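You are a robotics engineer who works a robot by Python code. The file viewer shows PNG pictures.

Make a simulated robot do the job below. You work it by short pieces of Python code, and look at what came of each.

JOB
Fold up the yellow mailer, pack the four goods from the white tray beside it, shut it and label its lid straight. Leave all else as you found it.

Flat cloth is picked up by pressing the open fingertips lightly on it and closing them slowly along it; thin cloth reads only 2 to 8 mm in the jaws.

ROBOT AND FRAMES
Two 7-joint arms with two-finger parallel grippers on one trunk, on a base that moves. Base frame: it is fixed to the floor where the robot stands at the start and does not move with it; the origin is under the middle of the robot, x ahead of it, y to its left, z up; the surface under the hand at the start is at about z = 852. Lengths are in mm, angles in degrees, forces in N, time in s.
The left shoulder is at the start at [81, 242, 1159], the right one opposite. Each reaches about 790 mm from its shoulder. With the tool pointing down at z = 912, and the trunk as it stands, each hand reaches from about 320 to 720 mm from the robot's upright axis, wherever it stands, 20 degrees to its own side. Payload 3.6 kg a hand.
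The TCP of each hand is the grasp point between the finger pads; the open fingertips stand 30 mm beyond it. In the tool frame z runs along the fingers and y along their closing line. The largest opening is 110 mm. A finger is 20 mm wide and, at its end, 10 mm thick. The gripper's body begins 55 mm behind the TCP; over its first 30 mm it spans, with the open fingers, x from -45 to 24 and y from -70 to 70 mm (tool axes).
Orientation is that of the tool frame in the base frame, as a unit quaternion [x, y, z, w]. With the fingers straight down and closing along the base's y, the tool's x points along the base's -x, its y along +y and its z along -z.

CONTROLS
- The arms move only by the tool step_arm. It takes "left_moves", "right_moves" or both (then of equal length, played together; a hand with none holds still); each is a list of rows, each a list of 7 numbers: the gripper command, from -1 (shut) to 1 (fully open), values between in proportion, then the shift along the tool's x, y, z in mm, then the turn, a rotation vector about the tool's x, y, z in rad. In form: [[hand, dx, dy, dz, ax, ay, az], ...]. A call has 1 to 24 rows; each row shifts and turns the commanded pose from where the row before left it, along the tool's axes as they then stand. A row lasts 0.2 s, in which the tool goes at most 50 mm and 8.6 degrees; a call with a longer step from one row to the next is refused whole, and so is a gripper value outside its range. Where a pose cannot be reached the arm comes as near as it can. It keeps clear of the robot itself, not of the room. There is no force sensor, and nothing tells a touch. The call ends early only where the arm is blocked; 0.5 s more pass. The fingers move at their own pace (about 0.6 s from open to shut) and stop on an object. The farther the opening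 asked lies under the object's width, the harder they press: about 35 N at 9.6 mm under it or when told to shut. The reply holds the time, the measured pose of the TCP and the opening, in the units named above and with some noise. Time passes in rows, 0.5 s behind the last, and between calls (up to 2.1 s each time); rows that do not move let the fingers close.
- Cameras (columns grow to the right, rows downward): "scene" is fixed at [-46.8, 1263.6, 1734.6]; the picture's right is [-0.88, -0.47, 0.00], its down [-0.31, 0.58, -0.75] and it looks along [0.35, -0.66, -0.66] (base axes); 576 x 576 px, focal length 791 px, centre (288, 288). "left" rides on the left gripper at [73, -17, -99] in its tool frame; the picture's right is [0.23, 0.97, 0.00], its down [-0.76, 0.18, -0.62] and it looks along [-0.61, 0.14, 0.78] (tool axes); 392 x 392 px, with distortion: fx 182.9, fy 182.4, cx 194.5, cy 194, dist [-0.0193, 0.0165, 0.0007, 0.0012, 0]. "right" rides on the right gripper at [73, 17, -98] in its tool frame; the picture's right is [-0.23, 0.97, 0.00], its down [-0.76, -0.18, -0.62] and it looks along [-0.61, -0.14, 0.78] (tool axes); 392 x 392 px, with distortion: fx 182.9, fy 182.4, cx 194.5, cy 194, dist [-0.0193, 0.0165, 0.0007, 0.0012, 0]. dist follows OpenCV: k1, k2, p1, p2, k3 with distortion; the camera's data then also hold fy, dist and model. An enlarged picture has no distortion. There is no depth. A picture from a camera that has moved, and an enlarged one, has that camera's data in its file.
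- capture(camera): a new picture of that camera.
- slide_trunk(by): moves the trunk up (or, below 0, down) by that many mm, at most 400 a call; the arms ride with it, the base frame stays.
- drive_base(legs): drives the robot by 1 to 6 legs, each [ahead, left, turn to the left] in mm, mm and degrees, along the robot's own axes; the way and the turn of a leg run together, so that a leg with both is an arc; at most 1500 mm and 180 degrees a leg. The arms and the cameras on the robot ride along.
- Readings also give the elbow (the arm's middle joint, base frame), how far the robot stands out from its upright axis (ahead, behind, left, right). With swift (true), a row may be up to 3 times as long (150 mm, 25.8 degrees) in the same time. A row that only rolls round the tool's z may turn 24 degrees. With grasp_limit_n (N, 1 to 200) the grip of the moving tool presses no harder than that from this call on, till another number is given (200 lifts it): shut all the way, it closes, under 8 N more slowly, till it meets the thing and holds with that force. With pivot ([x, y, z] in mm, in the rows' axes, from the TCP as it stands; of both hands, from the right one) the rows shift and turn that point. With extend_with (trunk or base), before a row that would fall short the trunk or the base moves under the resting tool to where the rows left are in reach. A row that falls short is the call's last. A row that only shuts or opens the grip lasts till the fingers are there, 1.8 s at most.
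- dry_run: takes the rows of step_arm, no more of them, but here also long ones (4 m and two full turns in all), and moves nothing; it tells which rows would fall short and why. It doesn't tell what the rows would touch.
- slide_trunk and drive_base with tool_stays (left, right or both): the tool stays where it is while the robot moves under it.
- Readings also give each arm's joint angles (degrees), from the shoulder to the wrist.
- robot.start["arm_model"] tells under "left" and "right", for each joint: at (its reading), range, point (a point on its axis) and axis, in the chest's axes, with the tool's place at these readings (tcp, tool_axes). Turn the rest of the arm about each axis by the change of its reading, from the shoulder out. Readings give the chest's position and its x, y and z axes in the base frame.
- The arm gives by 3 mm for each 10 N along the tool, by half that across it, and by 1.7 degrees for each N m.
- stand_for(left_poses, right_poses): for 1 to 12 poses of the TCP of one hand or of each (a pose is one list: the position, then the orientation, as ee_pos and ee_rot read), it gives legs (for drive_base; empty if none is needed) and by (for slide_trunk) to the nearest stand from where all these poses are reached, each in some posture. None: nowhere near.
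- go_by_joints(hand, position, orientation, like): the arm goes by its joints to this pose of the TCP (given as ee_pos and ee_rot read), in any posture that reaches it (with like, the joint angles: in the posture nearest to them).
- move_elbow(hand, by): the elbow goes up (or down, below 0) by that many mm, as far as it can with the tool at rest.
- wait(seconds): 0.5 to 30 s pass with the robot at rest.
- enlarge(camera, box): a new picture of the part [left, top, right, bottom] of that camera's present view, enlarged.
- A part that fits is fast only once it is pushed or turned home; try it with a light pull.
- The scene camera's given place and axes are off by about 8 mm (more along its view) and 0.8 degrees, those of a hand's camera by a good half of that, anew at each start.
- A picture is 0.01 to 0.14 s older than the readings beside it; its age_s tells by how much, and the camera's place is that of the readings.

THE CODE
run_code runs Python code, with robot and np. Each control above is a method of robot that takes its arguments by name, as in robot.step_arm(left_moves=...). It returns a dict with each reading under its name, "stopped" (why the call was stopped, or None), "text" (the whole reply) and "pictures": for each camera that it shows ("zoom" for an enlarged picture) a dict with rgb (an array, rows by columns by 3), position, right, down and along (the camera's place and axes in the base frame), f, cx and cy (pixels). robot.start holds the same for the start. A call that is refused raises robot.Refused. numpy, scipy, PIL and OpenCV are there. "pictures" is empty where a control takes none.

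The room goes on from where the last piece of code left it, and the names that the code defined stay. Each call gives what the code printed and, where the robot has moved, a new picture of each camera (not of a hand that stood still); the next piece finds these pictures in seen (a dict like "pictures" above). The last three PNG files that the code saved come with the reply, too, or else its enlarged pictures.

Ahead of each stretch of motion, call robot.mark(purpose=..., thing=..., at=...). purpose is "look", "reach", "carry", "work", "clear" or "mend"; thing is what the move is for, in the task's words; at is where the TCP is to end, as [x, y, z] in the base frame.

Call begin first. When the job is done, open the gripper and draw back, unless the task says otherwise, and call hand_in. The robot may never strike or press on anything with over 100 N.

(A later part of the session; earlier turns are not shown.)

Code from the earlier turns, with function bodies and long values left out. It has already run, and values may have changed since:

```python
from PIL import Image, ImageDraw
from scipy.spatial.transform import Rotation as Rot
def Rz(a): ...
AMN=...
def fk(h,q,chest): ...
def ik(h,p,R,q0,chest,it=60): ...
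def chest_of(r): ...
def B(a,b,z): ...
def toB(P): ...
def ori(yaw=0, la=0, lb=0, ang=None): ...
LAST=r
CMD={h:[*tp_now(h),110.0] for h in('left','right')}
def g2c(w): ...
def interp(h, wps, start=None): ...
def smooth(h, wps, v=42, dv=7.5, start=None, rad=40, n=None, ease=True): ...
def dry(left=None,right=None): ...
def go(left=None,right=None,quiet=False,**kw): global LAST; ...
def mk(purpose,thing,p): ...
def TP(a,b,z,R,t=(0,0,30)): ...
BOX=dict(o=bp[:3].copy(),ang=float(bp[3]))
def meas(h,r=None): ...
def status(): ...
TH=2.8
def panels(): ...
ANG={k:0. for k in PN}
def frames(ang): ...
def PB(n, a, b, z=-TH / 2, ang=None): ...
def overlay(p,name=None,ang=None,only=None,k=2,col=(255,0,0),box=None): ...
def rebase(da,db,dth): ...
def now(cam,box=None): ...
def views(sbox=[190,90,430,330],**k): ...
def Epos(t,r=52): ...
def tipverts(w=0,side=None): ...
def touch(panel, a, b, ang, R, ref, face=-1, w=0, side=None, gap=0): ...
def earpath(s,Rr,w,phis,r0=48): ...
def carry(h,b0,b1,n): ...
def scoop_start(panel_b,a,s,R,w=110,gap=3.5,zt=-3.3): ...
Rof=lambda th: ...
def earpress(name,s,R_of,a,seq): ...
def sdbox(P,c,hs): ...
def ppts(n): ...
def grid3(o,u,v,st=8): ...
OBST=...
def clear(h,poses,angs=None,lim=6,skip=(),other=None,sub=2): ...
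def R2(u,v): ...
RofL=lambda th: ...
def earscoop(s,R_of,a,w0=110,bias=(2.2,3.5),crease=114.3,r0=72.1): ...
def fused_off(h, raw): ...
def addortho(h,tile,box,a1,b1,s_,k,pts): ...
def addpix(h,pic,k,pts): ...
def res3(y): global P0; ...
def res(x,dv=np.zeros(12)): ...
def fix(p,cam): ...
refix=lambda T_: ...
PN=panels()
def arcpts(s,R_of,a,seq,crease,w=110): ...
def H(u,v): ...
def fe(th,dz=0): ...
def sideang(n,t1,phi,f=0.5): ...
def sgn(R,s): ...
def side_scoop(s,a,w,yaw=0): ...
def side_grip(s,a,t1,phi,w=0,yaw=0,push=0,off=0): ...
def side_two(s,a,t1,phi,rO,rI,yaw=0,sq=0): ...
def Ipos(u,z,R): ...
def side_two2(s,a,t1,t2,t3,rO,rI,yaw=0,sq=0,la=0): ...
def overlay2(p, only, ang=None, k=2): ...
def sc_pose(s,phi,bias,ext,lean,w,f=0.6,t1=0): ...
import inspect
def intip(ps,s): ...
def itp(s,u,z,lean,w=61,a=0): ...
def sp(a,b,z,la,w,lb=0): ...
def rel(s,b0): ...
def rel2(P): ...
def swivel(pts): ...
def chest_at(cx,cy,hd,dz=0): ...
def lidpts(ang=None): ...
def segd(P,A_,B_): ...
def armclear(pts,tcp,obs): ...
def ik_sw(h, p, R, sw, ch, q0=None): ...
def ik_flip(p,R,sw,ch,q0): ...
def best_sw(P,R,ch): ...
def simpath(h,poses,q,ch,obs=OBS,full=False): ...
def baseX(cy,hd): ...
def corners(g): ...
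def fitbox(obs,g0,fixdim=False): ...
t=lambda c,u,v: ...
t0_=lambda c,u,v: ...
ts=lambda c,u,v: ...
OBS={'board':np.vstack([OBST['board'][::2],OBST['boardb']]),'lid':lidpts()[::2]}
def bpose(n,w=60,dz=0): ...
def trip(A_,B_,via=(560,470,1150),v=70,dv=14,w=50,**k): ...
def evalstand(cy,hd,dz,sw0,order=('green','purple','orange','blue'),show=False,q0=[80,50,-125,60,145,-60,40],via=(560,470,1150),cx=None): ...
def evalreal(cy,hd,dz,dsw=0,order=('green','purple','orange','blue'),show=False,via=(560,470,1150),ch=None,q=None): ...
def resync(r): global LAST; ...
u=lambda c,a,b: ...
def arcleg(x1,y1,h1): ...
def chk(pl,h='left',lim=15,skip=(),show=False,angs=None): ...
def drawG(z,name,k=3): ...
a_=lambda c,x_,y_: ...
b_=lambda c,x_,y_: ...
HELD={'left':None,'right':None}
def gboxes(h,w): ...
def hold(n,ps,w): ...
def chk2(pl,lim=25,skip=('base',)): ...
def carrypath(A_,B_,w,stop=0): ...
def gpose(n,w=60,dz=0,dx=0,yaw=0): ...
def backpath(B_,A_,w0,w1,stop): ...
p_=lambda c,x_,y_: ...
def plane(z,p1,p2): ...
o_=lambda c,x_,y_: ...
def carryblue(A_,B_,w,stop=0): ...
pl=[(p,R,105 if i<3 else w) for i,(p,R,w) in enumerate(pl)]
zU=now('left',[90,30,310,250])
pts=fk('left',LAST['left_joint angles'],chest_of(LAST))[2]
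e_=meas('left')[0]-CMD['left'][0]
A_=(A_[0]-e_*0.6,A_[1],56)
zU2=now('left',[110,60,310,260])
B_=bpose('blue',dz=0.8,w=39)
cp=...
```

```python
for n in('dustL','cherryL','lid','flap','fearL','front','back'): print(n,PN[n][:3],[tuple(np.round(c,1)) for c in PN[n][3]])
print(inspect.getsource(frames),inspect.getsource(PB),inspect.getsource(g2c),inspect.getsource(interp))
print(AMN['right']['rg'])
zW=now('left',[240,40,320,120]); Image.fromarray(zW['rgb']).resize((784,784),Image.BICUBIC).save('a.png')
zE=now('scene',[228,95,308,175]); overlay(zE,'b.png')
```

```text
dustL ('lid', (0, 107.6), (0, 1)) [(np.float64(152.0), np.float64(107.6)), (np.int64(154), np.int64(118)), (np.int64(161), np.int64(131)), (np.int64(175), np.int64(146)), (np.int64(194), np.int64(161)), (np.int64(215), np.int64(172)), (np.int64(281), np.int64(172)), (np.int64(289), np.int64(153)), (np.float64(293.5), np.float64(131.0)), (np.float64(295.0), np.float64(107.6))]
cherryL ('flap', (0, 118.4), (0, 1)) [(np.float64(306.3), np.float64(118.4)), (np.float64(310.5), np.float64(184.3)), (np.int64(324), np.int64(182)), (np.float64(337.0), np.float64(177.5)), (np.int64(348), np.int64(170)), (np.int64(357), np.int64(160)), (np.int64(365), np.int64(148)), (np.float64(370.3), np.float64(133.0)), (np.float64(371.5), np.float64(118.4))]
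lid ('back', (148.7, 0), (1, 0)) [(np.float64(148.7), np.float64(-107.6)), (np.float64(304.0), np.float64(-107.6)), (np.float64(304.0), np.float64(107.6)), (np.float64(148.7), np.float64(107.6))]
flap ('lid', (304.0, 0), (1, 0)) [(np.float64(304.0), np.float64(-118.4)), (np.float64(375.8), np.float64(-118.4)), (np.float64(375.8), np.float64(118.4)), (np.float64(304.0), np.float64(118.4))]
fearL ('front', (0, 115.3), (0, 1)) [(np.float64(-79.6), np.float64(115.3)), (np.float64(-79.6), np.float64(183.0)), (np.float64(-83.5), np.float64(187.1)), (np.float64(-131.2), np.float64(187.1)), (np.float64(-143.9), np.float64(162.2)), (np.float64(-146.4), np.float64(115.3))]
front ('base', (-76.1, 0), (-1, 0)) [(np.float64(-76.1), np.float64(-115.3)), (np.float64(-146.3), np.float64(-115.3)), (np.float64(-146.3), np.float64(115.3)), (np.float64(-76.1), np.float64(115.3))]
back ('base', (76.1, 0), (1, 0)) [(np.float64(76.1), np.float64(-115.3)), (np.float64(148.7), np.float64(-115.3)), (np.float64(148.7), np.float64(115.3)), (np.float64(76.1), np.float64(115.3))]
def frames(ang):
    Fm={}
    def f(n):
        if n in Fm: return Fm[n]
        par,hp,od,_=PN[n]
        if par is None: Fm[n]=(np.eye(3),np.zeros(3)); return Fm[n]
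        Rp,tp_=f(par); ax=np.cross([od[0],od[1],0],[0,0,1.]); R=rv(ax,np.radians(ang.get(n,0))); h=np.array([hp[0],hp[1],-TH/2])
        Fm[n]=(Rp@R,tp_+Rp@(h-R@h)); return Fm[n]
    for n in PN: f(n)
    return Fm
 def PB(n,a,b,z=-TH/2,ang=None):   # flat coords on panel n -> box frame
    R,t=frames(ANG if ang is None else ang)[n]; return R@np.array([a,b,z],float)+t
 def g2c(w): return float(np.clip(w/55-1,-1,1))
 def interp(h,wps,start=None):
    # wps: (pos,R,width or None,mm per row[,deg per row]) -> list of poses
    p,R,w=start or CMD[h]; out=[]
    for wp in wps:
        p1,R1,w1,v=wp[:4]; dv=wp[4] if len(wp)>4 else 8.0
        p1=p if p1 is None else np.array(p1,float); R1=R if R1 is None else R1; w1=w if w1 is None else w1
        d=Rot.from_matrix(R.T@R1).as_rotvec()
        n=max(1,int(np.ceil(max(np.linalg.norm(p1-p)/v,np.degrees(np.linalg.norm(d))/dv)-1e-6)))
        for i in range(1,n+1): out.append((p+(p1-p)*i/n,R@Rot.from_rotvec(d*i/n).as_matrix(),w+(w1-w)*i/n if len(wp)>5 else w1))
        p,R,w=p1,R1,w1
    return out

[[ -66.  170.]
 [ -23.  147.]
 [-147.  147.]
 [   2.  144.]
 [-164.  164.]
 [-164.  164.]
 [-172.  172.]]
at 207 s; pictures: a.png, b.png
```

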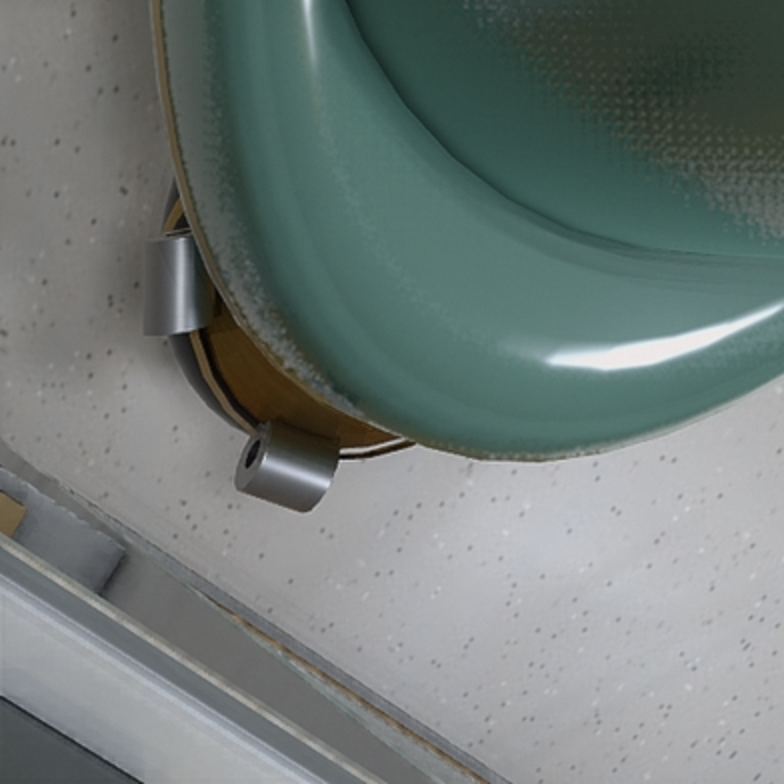

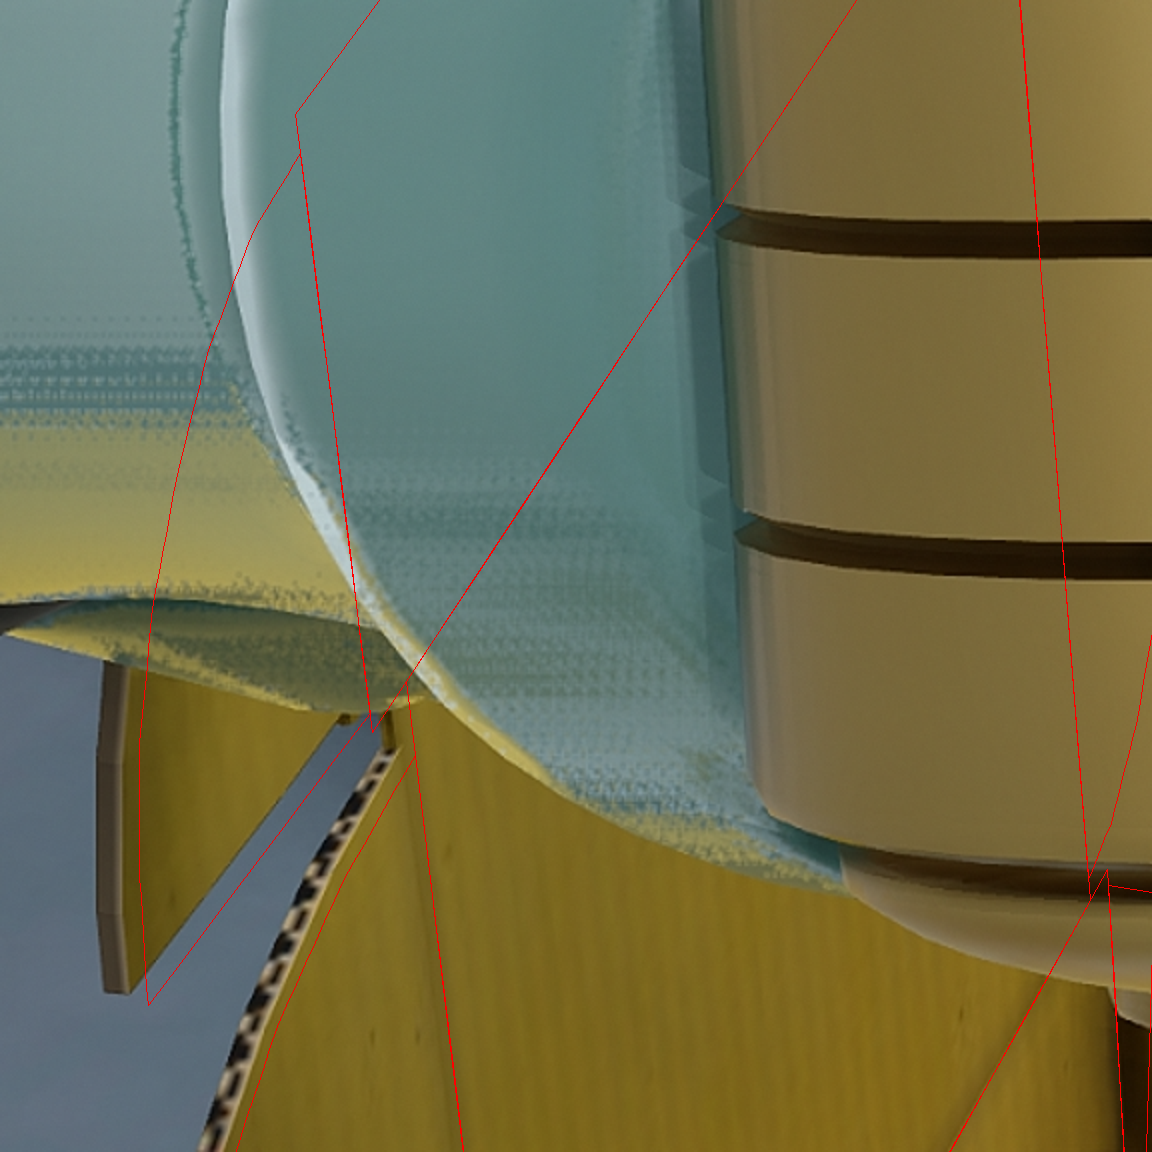

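```python
def ppose(n,a,b,dv_,xv,ang,w,off=0):
    Rm_,t_=frames(dict(ANG,**ang))[n]; z_=np.array([*dv_,0.]); x_=np.array([*xv,0.]); Rl=np.column_stack([x_,np.cross(z_,x_),z_])
    R=Rz(BOX['ang'])@Rm_@Rl; P=B(*(Rm_@np.array([a,b,-TH/2+off])+t_)); return (P-R@[0,0,30],R,w)
sd=lambda x_:np.sin(np.radians(x_)); cd=lambda x_:np.cos(np.radians(x_))
def rollA(phi,w=-1,back=0,cam=-1,lid=None): return ppose('flap',361,-103-back,(0,1),(cam,0),dict(flap=phi,**({} if lid is None else {'lid':lid})),w)
def dustP(s,td,lid,w=-1,back=0,psi=45):
    n='dustL' if s>0 else 'dustR'; return ppose(n,208+back*sd(psi),s*(136+back*cd(psi)),(-sd(psi),-s*cd(psi)),(-cd(psi),s*sd(psi)),{n:td,'lid':lid},w)
def earP(s,te,lid,phi,w=-1,back=0,gam=12):
    n='cherryL' if s>0 else 'cherryR'; return ppose(n,343+back*cd(gam),s*(147-back*sd(gam)),(-cd(gam),s*sd(gam)),(sd(gam),s*cd(gam)),{n:te,'lid':lid,'flap':phi},w)
def chest_dz(cx,cy,hd,dz):
    f=dz/200; x_=61+(12.8-61)*f; pt=9.7+(2.1-9.7)*f
    return (np.array([cx,cy,0])+Rz(hd)@np.array([x_,-1.5,1162+dz]),Rz(hd)@Rot.from_euler('y',pt,degrees=True).as_matrix())
def stand(a,b=0,dz=200): P=B(a,b,0); return chest_dz(P[0],P[1],BOX['ang'],dz)
def seq(h,keys,q,ch,show=True):
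    rg=AMN[h]['rg']; p,R=fk(h,q,ch)[:2]; out=[]
    for nm,ps in keys:
        pl=interp(h,[(ps[0],ps[1],0,40,10)],start=(p,R,0)); o=simpath(h,pl,q,ch,OBS); q=o[-1][4]; p,R=ps[:2]
        pts=fk(h,q,ch)[2]; ax=ch[0]
        if show and nm: print(h[0],nm,'e %.1f'%max(a[0] for a in o),q.round(0),'elbow',toB(pts[3]).round(0),'wrist',toB(pts[5]).round(0),'board',int(min(a[6]['board'] for a in o)))
    return q
LIDc=lambda lam: 180-85.5-lam     # lid crease angle for a lid that stands lam degrees above level
def keysR(cam):
    k=[('A pre',rollA(0,back=95,cam=cam)),('A0',rollA(0,cam=cam))]+[('A%d'%p if p in(80,162) else '',rollA(p,cam=cam)) for p in (27,54,80,108,135,162,135,108,80)]+[('Aout',rollA(80,back=95,cam=cam))]
    return k+keysD(-1)
def keysD(s): return [('D pre',dustP(s,0,-1,back=60)),('D0',dustP(s,0,-1))]+[('D%d'%t if t==92 else '',dustP(s,t,-1)) for t in(23,46,69,92)]+[('Dtilt',dustP(s,92,38)),('Dout',dustP(s,92,38,back=70))]
def keysE(s): return [('E pre',earP(s,0,38,78,back=40)),('E0',earP(s,0,38,78)),('E45',earP(s,45,50,45)),('E90',earP(s,90,66,20)),('Ein',earP(s,90,LIDc(19),13)),('Eend',earP(s,90,LIDc(3),30)),('Eout',earP(s,90,LIDc(3),30,back=35))]
qR=np.array(LAST['right_joint angles'],float); qL=np.array([85,40,-105,118,100,-85,95.])
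for a_,dz in((-440,200),(-450,120)):
    ch=stand(a_,0,dz); print('stand',a_,dz)
    for cam in(-1,1): q1=seq('right',keysR(cam),qR,ch)
    q2=seq('left',keysD(1),qL,ch)
```

```text
stand -440 200
r A pre e 0.2 [  82.   32. -134.   40.    0.  110.   24.] elbow [-140. -392.  439.] wrist [ 102. -418.  282.] board 473
r A0 e 0.0 [  85.   28. -132.   53.   11.   90.   28.] elbow [-127. -371.  453.] wrist [ 102. -323.  282.] board 471
r A80 e 0.0 [  74.   40. -113.   69.   -2.   76.  -48.] elbow [-167. -422.  415.] wrist [  42. -323.  241.] board 481
r A162 e 0.1 [  59.   24.  -96.   34.  -24.   96. -132.] elbow [-161. -344.  342.] wrist [  74. -323.  173.] board 474
r A80 e 0.0 [  73.   40. -111.   69.   -3.   76.  -47.] elbow [-169. -423.  413.] wrist [  42. -323.  241.] board 481
r Aout e 0.0 [  73.   45. -113.   59.  -12.   94.  -52.] elbow [-186. -446.  417.] wrist [  42. -418.  241.] board 512
r D pre e 0.0 [  96.   27. -145.   59.  -13.   67.   53.] elbow [-122. -372.  501.] wrist [ 106. -334.  327.] board 506
r D0 e 0.0 [  90.   22. -143.   56.  -11.   61.   54.] elbow [-114. -345.  470.] wrist [ 102. -292.  285.] board 464
r D92 e 0.0 [  87.   22. -123.  105.   52.  -79.  135.] elbow [-113. -340.  463.] wrist [ -81. -101.  302.] board 376
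r Dtilt e 0.2 [  62.   18. -128.   97.   15. -118.  170.] elbow [-155. -318.  337.] wrist [-190. -101.  149.] board 382
r Dout e 0.0 [  54.   22. -124.  108.   14. -132.  170.] elbow [-184. -339.  308.] wrist [-259. -100.  163.] board 408
r A pre e 0.2 [  49.   25.  -20.   40.  162. -120.  131.] elbow [-179. -367.  332.] wrist [ 102. -418.  282.] board 463
r A0 e 0.0 [  44.   19.  -21.   53.  150. -103.  129.] elbow [-186. -333.  303.] wrist [ 102. -323.  282.] board 471
r A80 e 0.0 [  28.   11.   -1.   69.  138. -113.   58.] elbow [-247. -304.  244.] wrist [  42. -323.  241.] board 481
r A162 e 0.0 [  42.    3.   19.   34.  122. -129.  -38.] elbow [-187. -267.  285.] wrist [  74. -323.  173.] board 474
r A80 e 0.0 [  28.   10.    0.   69.  138. -115.   59.] elbow [-247. -298.  243.] wrist [  42. -323.  241.] board 481
r Aout e 0.0 [  31.   21.    1.   59.  152. -126.   61.] elbow [-239. -354.  266.] wrist [  42. -418.  241.] board 512
r D pre e 0.0 [  45.    3.   14.   59.   97. -146.  -29.] elbow [-174. -268.  299.] wrist [ 106. -334.  327.] board 506
r D0 e 0.0 [  43.   -1.   14.   56.   84. -133.  -41.] elbow [-183. -243.  288.] wrist [ 102. -291.  285.] board 464
r D92 e 0.0 [  7. -21.  -9. 105.   0. -86.  30.] elbow [-357. -127.  220.] wrist [ -81. -101.  303.] board 376
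r Dtilt e 0.2 [-16. -21.  -6.  97. -83.  -6.  66.] elbow [-469. -129.  221.] wrist [-190. -101.  149.] board 382
r Dout e 0.2 [-29. -17. -13. 108. -96. -10.  81.] elbow [-535. -144.  238.] wrist [-259.  -99.  163.] board 408
l D pre e 0.2 [ 66.  37. -75.  58. 143. -85. -56.] elbow [-166.  405.  394.] wrist [106. 334. 327.] board 33
l D0 e 0.0 [ 62.  31. -75.  55. 139. -78. -59.] elbow [-160.  377.  372.] wrist [102. 292. 285.] board 29
l D92 e 0.0 [ 52.  30. -80. 106.  44. -96. 108.] elbow [-187.  369.  325.] wrist [-81. 101. 302.] board 180
l Dtilt e 0.1 [ 36.  28. -93.  97. -19. -95. 137.] elbow [-248.  360.  265.] wrist [-190.  101.  149.] board 213
l Dout e 0.0 [  29.   31.  -94.  108.  -21. -105.  136.] elbow [-283.  374.  252.] wrist [-259.   99.  163.] board 251
stand -450 120
r A pre e 0.2 [  51.   31.  -19.   60.  162. -111.  -38.] elbow [-185. -396.  254.] wrist [ 102. -418.  282.] board 447
r A0 e 0.0 [ 48.  23. -21.  69. 149. -96. -40.] elbow [-181. -357.  230.] wrist [ 102. -323.  282.] board 471
r A80 e 0.0 [  31.   13.   -0.   84.  139. -111. -108.] elbow [-238. -312.  165.] wrist [  42. -323.  241.] board 481
r A162 e 8.3 [  42.  -11.   37.   66.  134. -162. -170.] elbow [-193. -202.  193.] wrist [  70. -324.  179.] board 474
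r A80 e 0.0 [  33.    1.   13.   84.  137. -129.  -96.] elbow [-229. -258.  162.] wrist [  42. -323.  241.] board 481
r Aout e 0.0 [  34.   15.   13.   76.  152. -135.  -95.] elbow [-227. -331.  178.] wrist [  42. -418.  241.] board 512
r D pre e 0.0 [  52.   26.  -22.   71.  125. -125.  -20.] elbow [-171. -369.  251.] wrist [ 106. -334.  327.] board 506
r D0 e 0.0 [  48.   20.  -21.   71.  116. -120.  -25.] elbow [-177. -339.  225.] wrist [ 102. -291.  285.] board 464
r D92 e 0.0 [  24.    2.  -30.  116.   31. -120.   70.] elbow [-274. -240.  138.] wrist [ -81. -101.  302.] board 376
r Dtilt e 0.2 [ 12.  23. -54. 114. -33. -74.  96.] elbow [-349. -343.  132.] wrist [-190. -101.  149.] board 382
r Dout e 0.0 [  3.  25. -58. 125. -38. -80.  96.] elbow [-396. -353.  131.] wrist [-259.  -99.  163.] board 408
r A pre e 0.2 [  50.   31.  -18.   60.  161. -111.  142.] elbow [-185. -395.  253.] wrist [ 102. -418.  282.] board 434
r A0 e 0.0 [ 48.  23. -20.  69. 148. -97. 141.] elbow [-181. -355.  229.] wrist [ 102. -323.  282.] board 471
r A80 e 0.0 [  31.   12.    0.   84.  138. -112.   73.] elbow [-237. -309.  165.] wrist [  42. -323.  241.] board 481
r A162 e 0.0 [  39.   -2.   21.   63.  130. -137.  -10.] elbow [-204. -242.  180.] wrist [  74. -323.  173.] board 474
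r A80 e 0.0 [  31.   12.    0.   84.  138. -112.   73.] elbow [-237. -309.  165.] wrist [  42. -323.  241.] board 481
r Aout e 0.0 [  33.   23.    3.   76.  154. -121.   73.] elbow [-238. -368.  187.] wrist [  42. -418.  241.] board 512
r D pre e 0.0 [  50.    9.    5.   71.  126. -162.    1.] elbow [-162. -293.  226.] wrist [ 106. -334.  327.] board 506
r D0 e 0.1 [  47.   -3.   14.   71.  109. -162.   -7.] elbow [-171. -233.  210.] wrist [ 102. -291.  285.] board 464
r D92 e 0.0 [  15.  -21.  -13.  116.    8. -108.   38.] elbow [-322. -125.  145.] wrist [ -81. -101.  303.] board 376
r Dtilt e 0.0 [ -7.   3. -30. 114. -45. -45.  65.] elbow [-440. -243.  115.] wrist [-190. -101.  149.] board 382
r Dout e 0.0 [-19.   4. -34. 125. -53. -46.  68.] elbow [-504. -250.  130.] wrist [-259.  -99.  163.] board 408
l D pre e 0.1 [ 75.  43. -74.  71. 145. -88. -44.] elbow [-165.  434.  348.] wrist [106. 334. 327.] board 33
l D0 e 0.0 [ 71.  39. -75.  71. 139. -80. -46.] elbow [-157.  413.  325.] wrist [102. 292. 285.] board 29
l D92 e 0.0 [  71.   33.  -86.  116.   61. -105.  119.] elbow [-144.  383.  312.] wrist [-81. 101. 303.] board 180
l Dtilt e 0.1 [  54.   31. -104.  115.    2. -113.  143.] elbow [-190.  377.  236.] wrist [-190.  101.  149.] board 213
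l Dout e 0.0 [  46.   32. -104.  125.    0. -126.  143.] elbow [-221.  383.  210.] wrist [-259.   99.  163.] board 251
at 207 s; pictures: none, as the robot has not moved
```

```python
def seq(h,keys,q,ch,show=True):
    rg=AMN[h]['rg']; p,R=fk(h,q,ch)[:2]; acc=[]
    for nm,ps in keys:
        pl=interp(h,[(ps[0],ps[1],0,40,8)],start=(p,R,0)); o=simpath(h,pl,q,ch,OBS); acc+=o; q0=q; q=o[-1][4]; p,R=ps[:2]
        pts=fk(h,q,ch)[2]
        if show and nm:
            Qs=np.array([a[4] for a in acc]); dq=np.abs(np.diff(np.vstack([Qs[:1],Qs]),axis=0)).max()
            print(h[0],nm,'e %.1f'%max(a[0] for a in acc),q.round(0),'elbow',toB(pts[3]).round(0),'wrist',toB(pts[5]).round(0),'board',int(min(a[6]['board'] for a in acc)),'min|j6| %d dq %d'%(np.abs(Qs[:,5]).min(),dq)); acc=[]
    return q
def P_(a,b,z,w=0,**k): R=ori(**k); return (TP(a,b,z,R),R,w)
for a_,dz in((-460,0),(-460,60)):
    ch=stand(a_,0,dz); print('stand',a_,dz)
    ps=P_(-16,-125,324,la=-28); qR0=ik('right',ps[0],ps[1],np.array([140,30,-105,135,110,-100,135.]),ch)[0]; print(qR0.round(0))
    q1=seq('right',[('',P_(40,-210,300,yaw=60,lb=-35))]+keysR(-1),qR0,ch)
    ps=P_(-20,120,150); qL0=ik('left',ps[0],ps[1],np.array([100,30,-90,115,140,-120,110.]),ch)[0]; print(qL0.round(0))
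    q2=seq('left',[('',P_(30,215,190,yaw=-60,lb=20))]+keysD(1),qL0,ch)
    for a2 in(-580,):
        ch2=stand(a2,0,dz); seq('right',keysE(-1),q1,ch2); seq('left',keysE(1),q2,ch2)
```

```text
71 min|j6| 90 dq 4
r A80 e 0.0 [  43.   16.   -0.   99.  139. -106.  -89.] elbow [-191. -329.   69.] wrist [  42. -323.  241.] board 472 min|j6| 90 dq 5
r A162 e 0.2 [  44.   -2.   17.   86.  138. -135. -166.] elbow [-181. -242.   62.] wrist [  74. -323.  173.] board 474 min|j6| 108 dq 6
r A80 e 0.2 [  43.   16.   -0.   99.  139. -106.  -89.] elbow [-191. -329.   69.] wrist [  42. -323.  241.] board 474 min|j6| 105 dq 6
r Aout e 0.0 [  43.   28.    4.   92.  155. -114.  -90.] elbow [-204. -390.   90.] wrist [  42. -418.  241.] board 512 min|j6| 107 dq 5
r D pre e 0.0 [  74.   40.  -42.   81.  144. -115.  -12.] elbow [-143. -429.  216.] wrist [ 106. -334.  327.] board 506 min|j6| 104 dq 7
r D0 e 0.0 [  69.   36.  -42.   84.  135. -109.  -13.] elbow [-142. -411.  186.] wrist [ 102. -291.  285.] board 464 min|j6| 108 dq 4
r D92 e 0.0 [  80.   30.  -69.  125.   89. -133.  129.] elbow [-110. -376.  217.] wrist [ -81. -101.  302.] board 376 min|j6| 87 dq 15
r Dtilt e 0.0 [  66.   33.  -96.  135.   23. -132.  139.] elbow [-149. -388.  148.] wrist [-190. -101.  149.] board 381 min|j6| 131 dq 14
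r Dout e 12.9 [  52.   27.  -92.  142.   18. -149.  138.] elbow [-186. -361.   87.] wrist [-254.  -87.  152.] board 408 min|j6| 141 dq 8
[ 107.   35.  -86.  112.  138. -117.  117.]
l D pre e 0.0 [  72.   38.  -37.   81.  143. -120.   -9.] elbow [-142.  419.  206.] wrist [106. 334. 327.] board 33 min|j6| 118 dq 10
l D0 e 0.0 [  66.   34.  -36.   84.  134. -114.  -11.] elbow [-143.  399.  174.] wrist [102. 292. 285.] board 29 min|j6| 113 dq 4
l D92 e 0.0 [  75.   29.  -64.  125.   90. -138.  128.] elbow [-114.  369.  198.] wrist [-81. 101. 303.] board 46 min|j6| 93 dq 15
l Dtilt e 0.0 [  62.   34.  -92.  136.   19. -129.  133.] elbow [-161.  389.  135.] wrist [-190.  101.  149.] board 187 min|j6| 128 dq 15
l Dout e 14.6 [  53.   28.  -94.  142.   21. -151.  141.] elbow [-181.  360.   93.] wrist [-254.   86.  150.] board 196 min|j6| 137 dq 13
r E pre e 0.1 [  75.   29. -110.  122.   19. -162.   81.] elbow [-243. -368.  175.] wrist [-277.  -93.   93.] board 441 min|j6| 152 dq 6
r E0 e 0.0 [  83.   29. -113.  119.   22. -155.   82.] elbow [-229. -371.  212.] wrist [-240. -101.  107.] board 433 min|j6| 154 dq 0
r E45 e 0.0 [  72.   34.  -90.  136.   34. -141.   97.] elbow [-256. -394.  177.] wrist [-283. -106.  190.] board 435 min|j6| 141 dq 3
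r E90 e 0.0 [  58.   35.  -77.  141.   33. -129.  123.] elbow [-291. -399.  129.] wrist [-304. -118.  200.] board 462 min|j6| 128 dq 4
r Ein e 0.0 [  57.   36.  -84.  140.   22. -126.  125.] elbow [-301. -404.  122.] wrist [-316. -118.  165.] board 470 min|j6| 125 dq 0
r Eend e 0.1 [  53.   32. -105.  109.  -26. -120.  149.] elbow [-314. -384.   94.] wrist [-308. -118.  -21.] board 445 min|j6| 118 dq 11
r Eout e 0.0 [  49.   32. -106.  111.  -29. -124.  149.] elbow [-330. -385.   82.] wrist [-341. -118.  -30.] board 465 min|j6| 123 dq 0
l E pre e 0.1 [  75.   29. -110.  123.   19. -162.   82.] elbow [-243.  368.  177.] wrist [-277.   93.   93.] board 284 min|j6| 154 dq 6
l E0 e 0.0 [  84.   29. -113.  119.   22. -155.   82.] elbow [-229.  370.  214.] wrist [-240.  101.  107.] board 257 min|j6| 154 dq 0
l E45 e 0.0 [  73.   35.  -91.  136.   35. -141.   97.] elbow [-257.  394.  180.] wrist [-283.  106.  190.] board 266 min|j6| 140 dq 3
l E90 e 0.0 [  59.   36.  -78.  142.   33. -129.  123.] elbow [-291.  400.  133.] wrist [-304.  118.  200.] board 304 min|j6| 128 dq 4
l Ein e 0.0 [  57.   37.  -85.  140.   23. -125.  126.] elbow [-301.  405.  126.] wrist [-316.  118.  165.] board 313 min|j6| 125 dq 0
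l Eend e 0.1 [  53.   32. -106.  109.  -26. -120.  149.] elbow [-314.  383.   96.] wrist [-308.  118.  -21.] board 276 min|j6| 118 dq 11
l Eout e 0.0 [  49.   33. -107.  111.  -29. -124.  150.] elbow [-330.  384.   83.] wrist [-341.  118.  -30.] board 305 min|j6| 124 dq 0
stand -460 60
[ 137.   37. -102.  123.  125.  -97.  115.]
r A pre e 0.1 [  56.   34.  -19.   67.  162. -107.  -31.] elbow [-178. -409.  209.] wrist [ 102. -418.  282.] board 479 min|j6| 83 dq 14
r A0 e 0.0 [ 54.  25. -21.  76. 148. -93. -32.] elbow [-168. -368.  188.] wrist [ 102. -323.  282.] board 471 min|j6| 93 dq 4
r A80 e 0.0 [  37.   14.   -0.   92.  139. -108.  -99.] elbow [-219. -320.  116.] wrist [  42. -323.  241.] board 472 min|j6| 93 dq 5
r A162 e 0.1 [  43.   -7.   26.   75.  136. -149. -170.] elbow [-192. -217.  127.] wrist [  74. -323.  173.] board 474 min|j6| 110 dq 12
r A80 e 0.0 [  37.    8.    6.   92.  138. -118.  -92.] elbow [-215. -291.  111.] wrist [  42. -323.  241.] board 474 min|j6| 117 dq 6
r Aout e 0.0 [  39.   21.    8.   84.  154. -124.  -93.] elbow [-219. -358.  131.] wrist [  42. -418.  241.] board 512 min|j6| 119 dq 5
r D pre e 0.0 [  63.   33.  -33.   76.  135. -120.  -16.] elbow [-158. -402.  232.] wrist [ 106. -334.  327.] board 506 min|j6| 112 dq 6
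r D0 e 0.0 [  58.   28.  -33.   77.  126. -114.  -19.] elbow [-162. -378.  203.] wrist [ 102. -291.  285.] board 464 min|j6| 113 dq 4
r D92 e 0.0 [  48.   19.  -47.  120.   65. -137.  106.] elbow [-182. -324.  148.] wrist [ -81. -101.  302.] board 376 min|j6| 92 dq 12
r Dtilt e 0.1 [  40.   32.  -78.  125.   -6. -105.  116.] elbow [-240. -386.  132.] wrist [-190. -101.  149.] board 380 min|j6| 105 dq 14
r Dout e 0.0 [  32.   32.  -81.  135.  -10. -116.  115.] elbow [-274. -384.  112.] wrist [-259.  -99.  163.] board 408 min|j6| 110 dq 5
[  95.   34.  -86.  110.  127. -114.  113.]
l D pre e 0.0 [  67.   38.  -42.   75.  138. -112.  -21.] elbow [-161.  415.  251.] wrist [106. 334. 327.] board 33 min|j6| 110 dq 11
l D0 e 0.0 [  62.   33.  -42.   77.  129. -105.  -23.] elbow [-161.  395.  223.] wrist [102. 292. 285.] board 29 min|j6| 105 dq 4
l D92 e 0.0 [  57.   26.  -58.  121.   70. -131.  113.] elbow [-162.  355.  189.] wrist [-81. 101. 302.] board 46 min|j6| 81 dq 13
l Dtilt e 0.0 [  46.   34.  -85.  125.   -2. -110.  123.] elbow [-220.  389.  151.] wrist [-190.  101.  149.] board 211 min|j6| 109 dq 14
l Dout e 0.0 [  38.   33.  -87.  136.   -5. -122.  122.] elbow [-251.  387.  127.] wrist [-259.   99.  163.] board 251 min|j6| 115 dq 5
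r E pre e 0.0 [  58.   29. -101.  110.  -11. -136.   64.] elbow [-295. -369.  178.] wrist [-277.  -93.   93.] board 441 min|j6| 119 dq 4
r E0 e 0.0 [  64.   30. -101.  108.   -9. -131.   64.] elbow [-280. -372.  200.] wrist [-240. -101.  107.] board 433 min|j6| 130 dq 0
r E45 e 0.0 [  53.   34.  -82.  127.    8. -120.   80.] elbow [-316. -394.  174.] wrist [-283. -106.  190.] board 435 min|j6| 120 dq 2
r E90 e 0.0 [  40.   34.  -70.  133.   10. -108.  107.] elbow [-360. -396.  138.] wrist [-304. -118.  200.] board 462 min|j6| 108 dq 4
r Ein e 0.0 [  38.   35.  -75.  130.    1. -104.  110.] elbow [-371. -401.  134.] wrist [-316. -118.  165.] board 470 min|j6| 104 dq 0
r Eend e 0.1 [ 34.  28. -87.  93. -49. -99. 145.] elbow [-385. -366.  107.] wrist [-308. -118.  -21.] board 445 min|j6| 96 dq 11
r Eout e 0.0 [  30.   29.  -88.   95.  -51. -103.  146.] elbow [-404. -370.   99.] wrist [-341. -118.  -30.] board 465 min|j6| 102 dq 0
l E pre e 0.0 [  63.   28. -107.  111.   -2. -144.   72.] elbow [-282.  364.  195.] wrist [-277.   93.   93.] board 284 min|j6| 125 dq 4
l E0 e 0.0 [  69.   29. -108.  108.    0. -138.   72.] elbow [-267.  367.  220.] wrist [-240.  101.  107.] board 257 min|j6| 138 dq 0
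l E45 e 0.0 [  60.   35.  -90.  127.   14. -125.   88.] elbow [-298.  395.  199.] wrist [-283.  106.  190.] board 266 min|j6| 124 dq 2
l E90 e 0.0 [  48.   37.  -78.  133.   15. -112.  115.] elbow [-337.  404.  164.] wrist [-304.  118.  200.] board 304 min|j6| 111 dq 4
l Ein e 0.0 [  45.   37.  -83.  130.    6. -109.  119.] elbow [-348.  406.  157.] wrist [-316.  118.  165.] board 313 min|j6| 108 dq 0
l Eend e 0.1 [  39.   29.  -95.   94.  -41. -107.  150.] elbow [-364.  365.  120.] wrist [-308.  118.  -21.] board 276 min|j6| 103 dq 10
l Eout e 0.0 [  36.   29.  -96.   95.  -43. -110.  150.] elbow [-382.  368.  111.] wrist [-341.  118.  -30.] board 305 min|j6| 110 dq 0
at 207 s; pictures: none, as the robot has not moved
```

```python
HELD['left']=None
def clr(h,items,lim=12,skip=(),other=None):
    sv=CMD[h]; CMD[h]=list(items[0][0]); clear(h,[i[0] for i in items],[i[1] for i in items],lim=lim,skip=skip,other=other); CMD[h]=sv
for cam in(-1,1):
    it=[(rollA(p,w=2.8,cam=cam),dict(flap=p)) for p in np.linspace(0,162,19)]; clr('right',it,skip=('flap','cherryR'))
it=[(rollA(80,w=24,back=b_),dict(flap=80)) for b_ in(0,30,60,95)]; clr('right',it)
for s,h,n in((1,'left','dustL'),(-1,'right','dustR')):
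    it=[(dustP(s,0,-1,w=20,back=b_),dict(flap=80)) for b_ in(80,60,40,20,0)]; clr(h,it,skip=(n,))
    tds=[(t,-3) for t in np.linspace(0,92,13)]+[(92,l) for l in(5,15,25,38,42)]
    it=[(dustP(s,t,l,w=2.8),{'flap':80,'lid':l,'dustL':t,'dustR':t}) for t,l in tds]; clr(h,it,skip=(n,),other=[dustP(-s,t,l,w=2.8) for t,l in tds])
    it=[((dustP(s,90,38,w=16)[0]+Rz(BOX['ang'])@[-b_,0,0],dustP(s,90,38)[1],16),{'flap':80,'lid':38,'dustL':89,'dustR':89}) for b_ in range(0,130,10)]; clr(h,it,skip=(n,))
    c='cherryL' if s>0 else 'cherryR'; ks_=[(0,38,78),(20,44,60),(45,50,45),(70,58,30),(90,66,20),(90,LIDc(19),13),(90,LIDc(10),17),(90,LIDc(3),30)]
    it=[(earP(s,*k,w=2.8),{'cherryL':k[0],'cherryR':k[0],'lid':k[1],'flap':k[2],'dustL':89,'dustR':89}) for k in ks_]; clr(h,it,skip=(c,),other=[earP(-s,*k,w=2.8) for k in ks_])
    print([toB(i[0][0]+i[0][1]@[83,0,-110]).round(0) for i in it][-3:])
# lower edge of the dust flap against the strip while it swings in
for lid in(-1,-4,-8):
    m=99
    for t in range(0,93,4):
        Pp=np.array([PB('dustL',a,b,z,dict(ANG,lid=lid,dustL=t)) for a,b in [(152,107.6),(153,113),(154,118),(157.5,124.5),(161,131)] for z in(0,-TH)])
        k=(Pp[:,0]<73.3)&(Pp[:,1]>110.5)
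        if k.any(): m=min(m,Pp[k,2].min())
    print(lid,'lowest over strip',m,'strip top',PB('stripL',0,200,-TH)[2])
```

```text
right close: {('dustR', 'clamp+'): (-1.4, 18), ('lid', 'tip+'): (2.3, 18), ('dustR', 'tip+'): (2.3, 18), ('dustR', 'shank+'): (-2.0, 18), ('dustR', 'clamp-'): (11.7, 18)}
right close: {('dustR', 'clamp-'): (-1.4, 18), ('lid', 'tip-'): (2.3, 18), ('dustR', 'tip-'): (2.3, 18), ('dustR', 'shank-'): (-2.0, 18), ('dustR', 'clamp+'): (11.7, 18)}
right close: {('flap', 'tip+'): (10.6, 0), ('flap', 'tip-'): (10.6, 0), ('cherryR', 'tip+'): (10.6, 2), ('cherryR', 'shank+'): (10.6, 1), ('cherryR', 'clamp+'): (8.8, 0), ('cherryR', 'tip-'): (10.6, 2), ('cherryR', 'shank-'): (10.6, 1), ('cherryR', 'clamp-'): (8.8, 0), ('cherryR', 'body'): (8.7, 0)}
left close: {('board', 'body'): (8.6, 2), ('cherryL', 'body'): (9.6, 4), ('cherryL', 'motor'): (-11.9, 4)}
left close: {('cherryL', 'body'): (9.5, 1), ('cherryL', 'motor'): (-12.0, 1), ('flap', 'motor'): (-0.1, 11)}
left close: {('flap', 'motor'): (0.4, 0), ('cherryL', 'motor'): (2.8, 0)}
left close: {('flap', 'shank+'): (9.8, 0), ('flap', 'shank-'): (9.8, 7), ('table', 'cam'): (-101.0, 7), ('table', 'shank+'): (10.9, 7), ('table', 'clamp+'): (4.2, 7), ('table', 'shank-'): (10.9, 7), ('table', 'clamp-'): (4.2, 7), ('table', 'body'): (-20.5, 7), ('table', 'flange'): (-62.0, 7), ('table', 'brk'): (-68.9, 7)}
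[array([-266.,  118.,   61.]), array([-253.,  118.,   -6.]), array([-209.,  118.,  -80.])]
right close: {('cherryR', 'body'): (9.6, 4), ('cherryR', 'motor'): (-11.9, 4)}
right close: {('cherryR', 'body'): (9.5, 1), ('cherryR', 'motor'): (-12.0, 1), ('flap', 'motor'): (-0.1, 11)}
right close: {('flap', 'motor'): (0.4, 0), ('cherryR', 'motor'): (2.8, 0)}
right close: {('flap', 'shank+'): (9.8, 7), ('flap', 'shank-'): (9.8, 0), ('table', 'cam'): (-101.0, 7), ('table', 'shank+'): (10.9, 7), ('table', 'clamp+'): (4.2, 7), ('table', 'shank-'): (10.9, 7), ('table', 'clamp-'): (4.2, 7), ('table', 'body'): (-20.5, 7), ('table', 'flange'): (-62.0, 7), ('table', 'brk'): (-68.9, 7)}
[array([-266., -118.,   61.]), array([-253., -118.,   -6.]), array([-209., -118.,  -80.])]
-1 lowest over strip 77.11989606293561 strip top 73.20000000000003
-4 lowest over strip 77.60810944431934 strip top 73.20000000000003
-8 lowest over strip 78.30656071970736 strip top 73.20000000000003
at 207 s; pictures: none, as the robot has not moved
```

```python
OBST['bench']=np.array([(302+0.075*(y-112)+dx,y,851.5+dz_) for y in np.arange(-100,460,6) for dx,dz_ in [(0,0),(6,0),(12,1),(20,1),(30,1),(45,1),(60,1),(0,-10),(0,-25),(0,-45),(0,-70),(0,-100)]])
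def mind(h,ps,A,names):
    Fm=frames(dict(ANG,**A)); out={}
    for n in names:
        W=OBST[n] if n in OBST else BOX['o']+(ppts(n)@Fm[n][0].T+Fm[n][1])@Rz(BOX['ang']).T
        L=(W-ps[0])@ps[1]; out[n]=min((float(sdbox(L,np.array(c),np.array(hs)).min()-(0 if n in OBST else TH/2)),g) for g,(c,hs) in gboxes(h,ps[2]).items())
    return out
def worst(h,items,names):
    o=[mind(h,ps,A,names) for ps,A in items]; return {n:(round(min(x_[n] for x_ in o)[0]),min(x_[n] for x_ in o)[1]) for n in names}
def dustP(s,td,lid,w=-1,back=0,psi=35,at=(200,140)):
    n='dustL' if s>0 else 'dustR'; return ppose(n,at[0]+back*sd(psi),s*(at[1]+back*cd(psi)),(-sd(psi),-s*cd(psi)),(-cd(psi),s*sd(psi)),{n:td,'lid':lid},w)
for psi in(25,32,40):
  for at in((195,140),(205,145),(190,132)):
    for tl_ in(30,):
        tds=[(t,8) for t in(0,30,60,92)]+[(92,tl_)]
        it=[(dustP(-1,t,l,w=2.8,psi=psi,at=at),{'flap':82,'lid':l,'dustL':t,'dustR':t}) for t,l in tds]
        itL=[(dustP(1,0,8,w=20,psi=psi,at=at,back=b_),{'lid':8}) for b_ in(0,20,45)]
        print(psi,at,tl_,worst('right',it,['cherryR','flap','front','stripR','bench','label']),worst('left',itL,['board']))
for gam in(12,20):
    ks_=[(90,LIDc(10),17),(90,LIDc(3),30)]
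    it=[(earP(-1,*k,w=20,gam=gam),{'cherryR':k[0],'lid':k[1],'flap':k[2]}) for k in ks_]; print(gam,worst('right',it,['bench','flap','outerR','front']))
```

```text
25 (195, 140) 30 {'cherryR': (35, 'motor'), 'flap': (45, 'motor'), 'front': (4, 'body'), 'stripR': (1, 'body'), 'bench': (-2, 'cam'), 'label': (24, 'cam')} {'board': (-2, 'body')}
25 (205, 145) 30 {'cherryR': (30, 'motor'), 'flap': (40, 'motor'), 'front': (11, 'body'), 'stripR': (8, 'body'), 'bench': (5, 'cam'), 'label': (31, 'cam')} {'board': (1, 'body')}
25 (190, 132) 30 {'cherryR': (36, 'motor'), 'flap': (46, 'motor'), 'front': (-2, 'cam'), 'stripR': (0, 'body'), 'bench': (-3, 'cam'), 'label': (21, 'cam')} {'board': (-3, 'body')}
32 (195, 140) 30 {'cherryR': (23, 'motor'), 'flap': (34, 'motor'), 'front': (13, 'cam'), 'stripR': (12, 'body'), 'bench': (14, 'cam'), 'label': (36, 'cam')} {'board': (7, 'body')}
32 (205, 145) 30 {'cherryR': (18, 'motor'), 'flap': (28, 'motor'), 'front': (21, 'cam'), 'stripR': (19, 'body'), 'bench': (21, 'cam'), 'label': (45, 'cam')} {'board': (8, 'body')}
32 (190, 132) 30 {'cherryR': (23, 'motor'), 'flap': (34, 'motor'), 'front': (4, 'cam'), 'stripR': (11, 'body'), 'bench': (14, 'cam'), 'label': (30, 'cam')} {'board': (7, 'body')}
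40 (195, 140) 30 {'cherryR': (9, 'motor'), 'flap': (19, 'motor'), 'front': (17, 'cam'), 'stripR': (16, 'tip-'), 'bench': (34, 'cam'), 'label': (54, 'cam')} {'board': (18, 'body')}
40 (205, 145) 30 {'cherryR': (5, 'motor'), 'flap': (15, 'motor'), 'front': (27, 'cam'), 'stripR': (23, 'tip-'), 'bench': (40, 'cam'), 'label': (65, 'cam')} {'board': (21, 'body')}
40 (190, 132) 30 {'cherryR': (8, 'motor'), 'flap': (18, 'motor'), 'front': (8, 'cam'), 'stripR': (15, 'tip-'), 'bench': (32, 'cam'), 'label': (48, 'cam')} {'board': (18, 'body')}
12 {'bench': (2, 'body'), 'flap': (10, 'shank+'), 'outerR': (15, 'tip-'), 'front': (13, 'tip+')}
20 {'bench': (9, 'body'), 'flap': (4, 'shank+'), 'outerR': (17, 'tip-'), 'front': (15, 'tip+')}
at 207 s; pictures: none, as the robot has not moved
```

```python
def dustP(s,td,lid,w=-1,back=0,psi=38,at=(203,143)):
    n='dustL' if s>0 else 'dustR'; return ppose(n,at[0]+back*sd(psi),s*(at[1]+back*cd(psi)),(-sd(psi),-s*cd(psi)),(-cd(psi),s*sd(psi)),{n:td,'lid':lid},w)
ST=B(-460,0,0); leg=arcleg(ST[0],ST[1],BOX['ang']); print(leg)
def ride(ps,leg,n=12):
    x0,y0,h0=LAST['robot x, y, heading']; P0=np.array([x0,y0,0.]); P=P0.copy(); out=[]
    for i in range(n):
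        P=P+Rz(h0+leg[2]*(i+.5)/n)@np.array([leg[0],leg[1],0])/n; Rr=Rz(leg[2]*(i+1)/n); out.append((P+Rr@(ps[0]-P0),Rr@ps[1],ps[2]))
    return out
up=P_(-35,62,135,w=54,yaw=-62)
pl=[(CMD['left'][0]+[0,0,1],CMD['left'][1],54)]+smooth('left',[(CMD['left'][0]+[0,0,85],CMD['left'][1],54),up],v=40,rad=25)
chk2(pl,lim=12)
rd=ride(up,leg); print([toB(p+R@[0,0,30]).round(0) for p,R,w in rd[::3]+rd[-1:]])
sv=CMD['left']; CMD['left']=list(up); clear('left',rd,lim=40); CMD['left']=sv; clear('right',ride(CMD['right'],leg),lim=40)
q=simpath('left',pl,np.array(LAST['left_joint angles'],float),chest_of(LAST),OBS)[-1][4]; pts=fk('left',q,chest_of(LAST))[2]
for i in(0,3,6,9,11):
    pp=np.array([ride((P,np.eye(3),0),leg)[i][0] for P in pts]); print(armclear(pp,rd[i][0],OBS),end=' ')
print(dry(pl,None))
```

```text
[96.730655817511, -412.18936474536235, 62.73320493809604]
rows 13 ik err 0.1 {'board': 93, 'lid': 21} margins [90. 45. 39. 44. 62. 77. 16.] end q [  80.   31. -103.  100.  102.  -87.   98.]
left close: {('fearL', 'clamp+'): (11.5, 0), ('stripL', 'shank+'): (10.8, 2), ('stripL', 'clamp+'): (9.8, 0), ('innerL', 'shank+'): (10.8, 2), ('innerL', 'clamp+'): (9.8, 0), ('bench', 'tip+'): (5.6, 0), ('bench', 'tip-'): (5.6, 0), ('table', 'tip+'): (5.6, 0), ('table', 'tip-'): (5.6, 0)}
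[array([-33.,  67., 135.]), array([-29.,  81., 135.]), array([-29.,  96., 135.]), array([-33., 111., 135.]), array([-38., 119., 135.])]
left close: {}
right close: {}
{'board': np.float64(145.0), 'lid': np.float64(74.0)} {'board': np.float64(177.0), 'lid': np.float64(78.0)} {'board': np.float64(210.0), 'lid': np.float64(77.0)} {'board': np.float64(214.0), 'lid': np.float64(82.0)} {'board': np.float64(212.0), 'lid': np.float64(86.0)} dry 13 every row is in reach
True
at 207 s; pictures: scene
```

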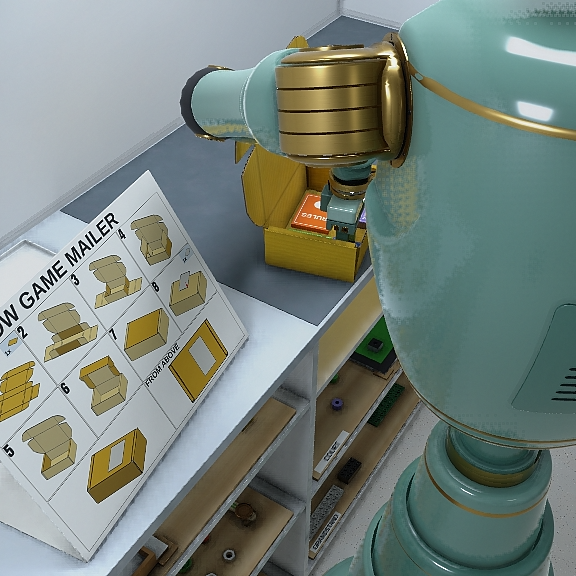

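```python
up=P_(-35,62,265,w=54,yaw=-62)
pl=[(CMD['left'][0]+[0,0,1],CMD['left'][1],54)]+smooth('left',[(CMD['left'][0]+[0,0,80],CMD['left'][1],54),up],v=42,dv=8.4,rad=25)
chk2(pl,lim=9); rd=ride(up,leg); sv=CMD['left']; CMD['left']=list(up); clear('left',rd,lim=40); CMD['left']=sv
if dry(pl,None):
    mk('clear','blue spare bands box',up[0]); go(left=pl)
    zin=now('scene',[260,150,380,270]); Image.fromarray(zin['rgb']).resize((864,864),Image.BICUBIC).save('a.png')
    mk('reach','lid of the mailer',rd[-1][0]); r=robot.drive_base(legs=[leg]); print(r['stopped'],r['text'][-260:]); resync(r)
    print(toB(CMD['left'][0]),toB(CMD['right'][0]),toB(np.array([*r['robot x, y, heading'][:2],855])))
```

```text
rows 12 ik err 0.1 {'board': 93, 'lid': 21} margins [76. 45. 39. 37. 43. 63. 16.] end q [  94.   34.  -97.  107.  121. -101.  105.]
left close: {('bench', 'tip+'): (5.6, 0), ('bench', 'tip-'): (5.6, 0), ('table', 'tip+'): (5.6, 0), ('table', 'tip-'): (5.6, 0)}
left close: {}
dry 12 every row is in reach
left tip(box) [-36.38  61.41 265.11] err(box) [-1.43 -0.59  0.11] rot [ 0.   -0.09 -0.01] w 53.6 q [94.4, 33.4, -97.2, 107.0, 121.4, -101.0, 105.7] elbow [516.6, 522.4, 1370.9]
right tip(box) [-248.78  -54.3   324.4 ] err(box) [-0.95 -0.34 -0.15] rot [ 0.11 -0.04  0.06] w 43.4 q [125.0, 28.2, -122.8, 127.9, 95.9, -76.6, 126.4] elbow [-90.4, 77.0, 1504.8]
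None ft (down, up): [-478.0, 285.0]
robot x, y, heading: [-22.7, 128.9, 12.0]
stands out: [473.0, 300.0, 452.0, 439.0]
chest position: [-9.8, 133.5, 1363.4]
chest axes: [[0.9779, 0.206, -0.036], [-0.2061, 0.9785, -0.0005], [0.0351, 0.0079, 0.9994]]
cut short: leg 1
[-38.59 130.19 293.54] [ -42.61 -111.32  350.54] [-456.75   -1.81   -0.3 ]
at 213 s; pictures: scene, right, left, a.png
```

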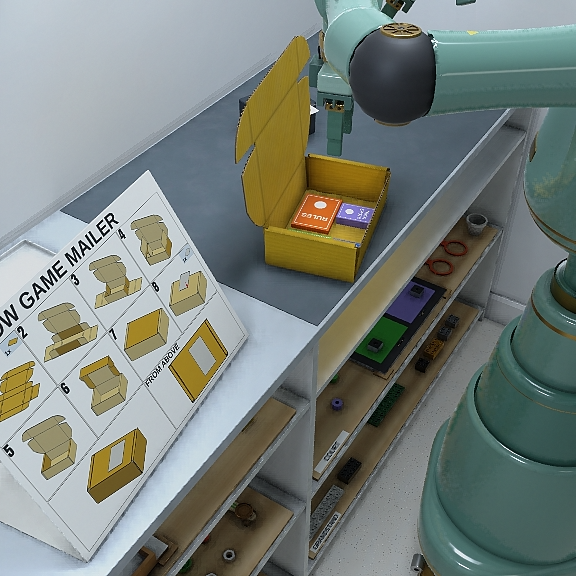

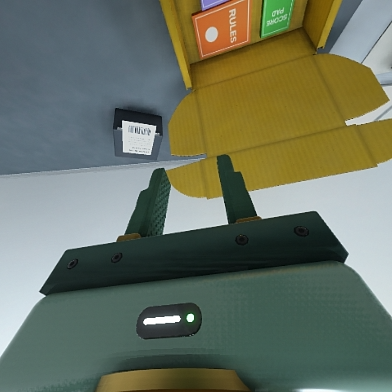

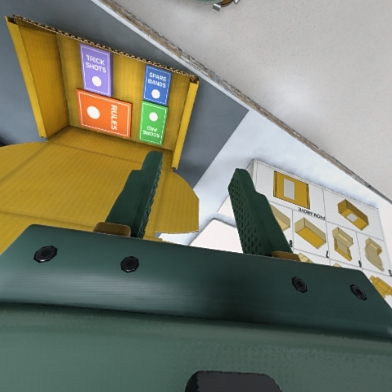

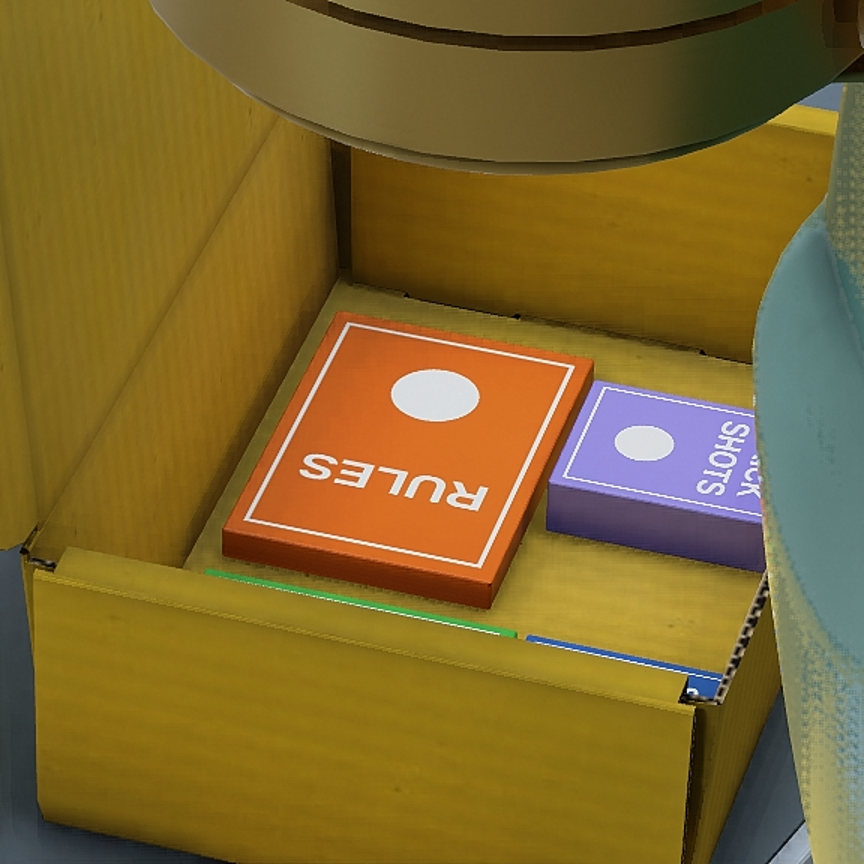

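```python
zL1=now('right',[100,95,175,170]); Image.fromarray(zL1['rgb']).resize((1176,1176),Image.BICUBIC).save('c.png')
mk('reach','lid of the mailer',CMD['right'][0]+[0,0,-120]); r=robot.slide_trunk(by=-120); print(r['stopped'],r['text'][-230:]); resync(r); status()
V={'s':now('scene',[200,20,420,290]) if False else now('scene',[190,25,450,285]),'l':now('left'),'r':now('right')}
overlay(V['s'],'a.png'); overlay(V['r'],'b.png')
```

```text
None  [-358.0, 405.0]
robot x, y, heading: [-22.9, 129.1, 12.0]
stands out: [471.0, 300.0, 457.0, 439.0]
chest position: [12.5, 138.2, 1245.2]
chest axes: [[0.9738, 0.2044, -0.0998], [-0.2054, 0.9787, -0.0001], [0.0977, 0.0206, 0.995]]
left tip(box) [-39.53 129.15 145.05] err(box) [0. 0. 0.] rot [0. 0. 0.] w 53.6 q [107.2, 33.2, -108.0, 112.6, 121.2, -90.3, 105.0] elbow [216.9, 575.8, 1287.6]
right tip(box) [ -29.67 -112.91  204.72] err(box) [0. 0. 0.] rot [0. 0. 0.] w 43.4 q [130.2, 28.1, -122.7, 132.6, 95.8, -77.8, 131.3] elbow [348.2, -167.2, 1393.0]
at 215 s; pictures: scene, right, left, c.png, a.png, b.png
```

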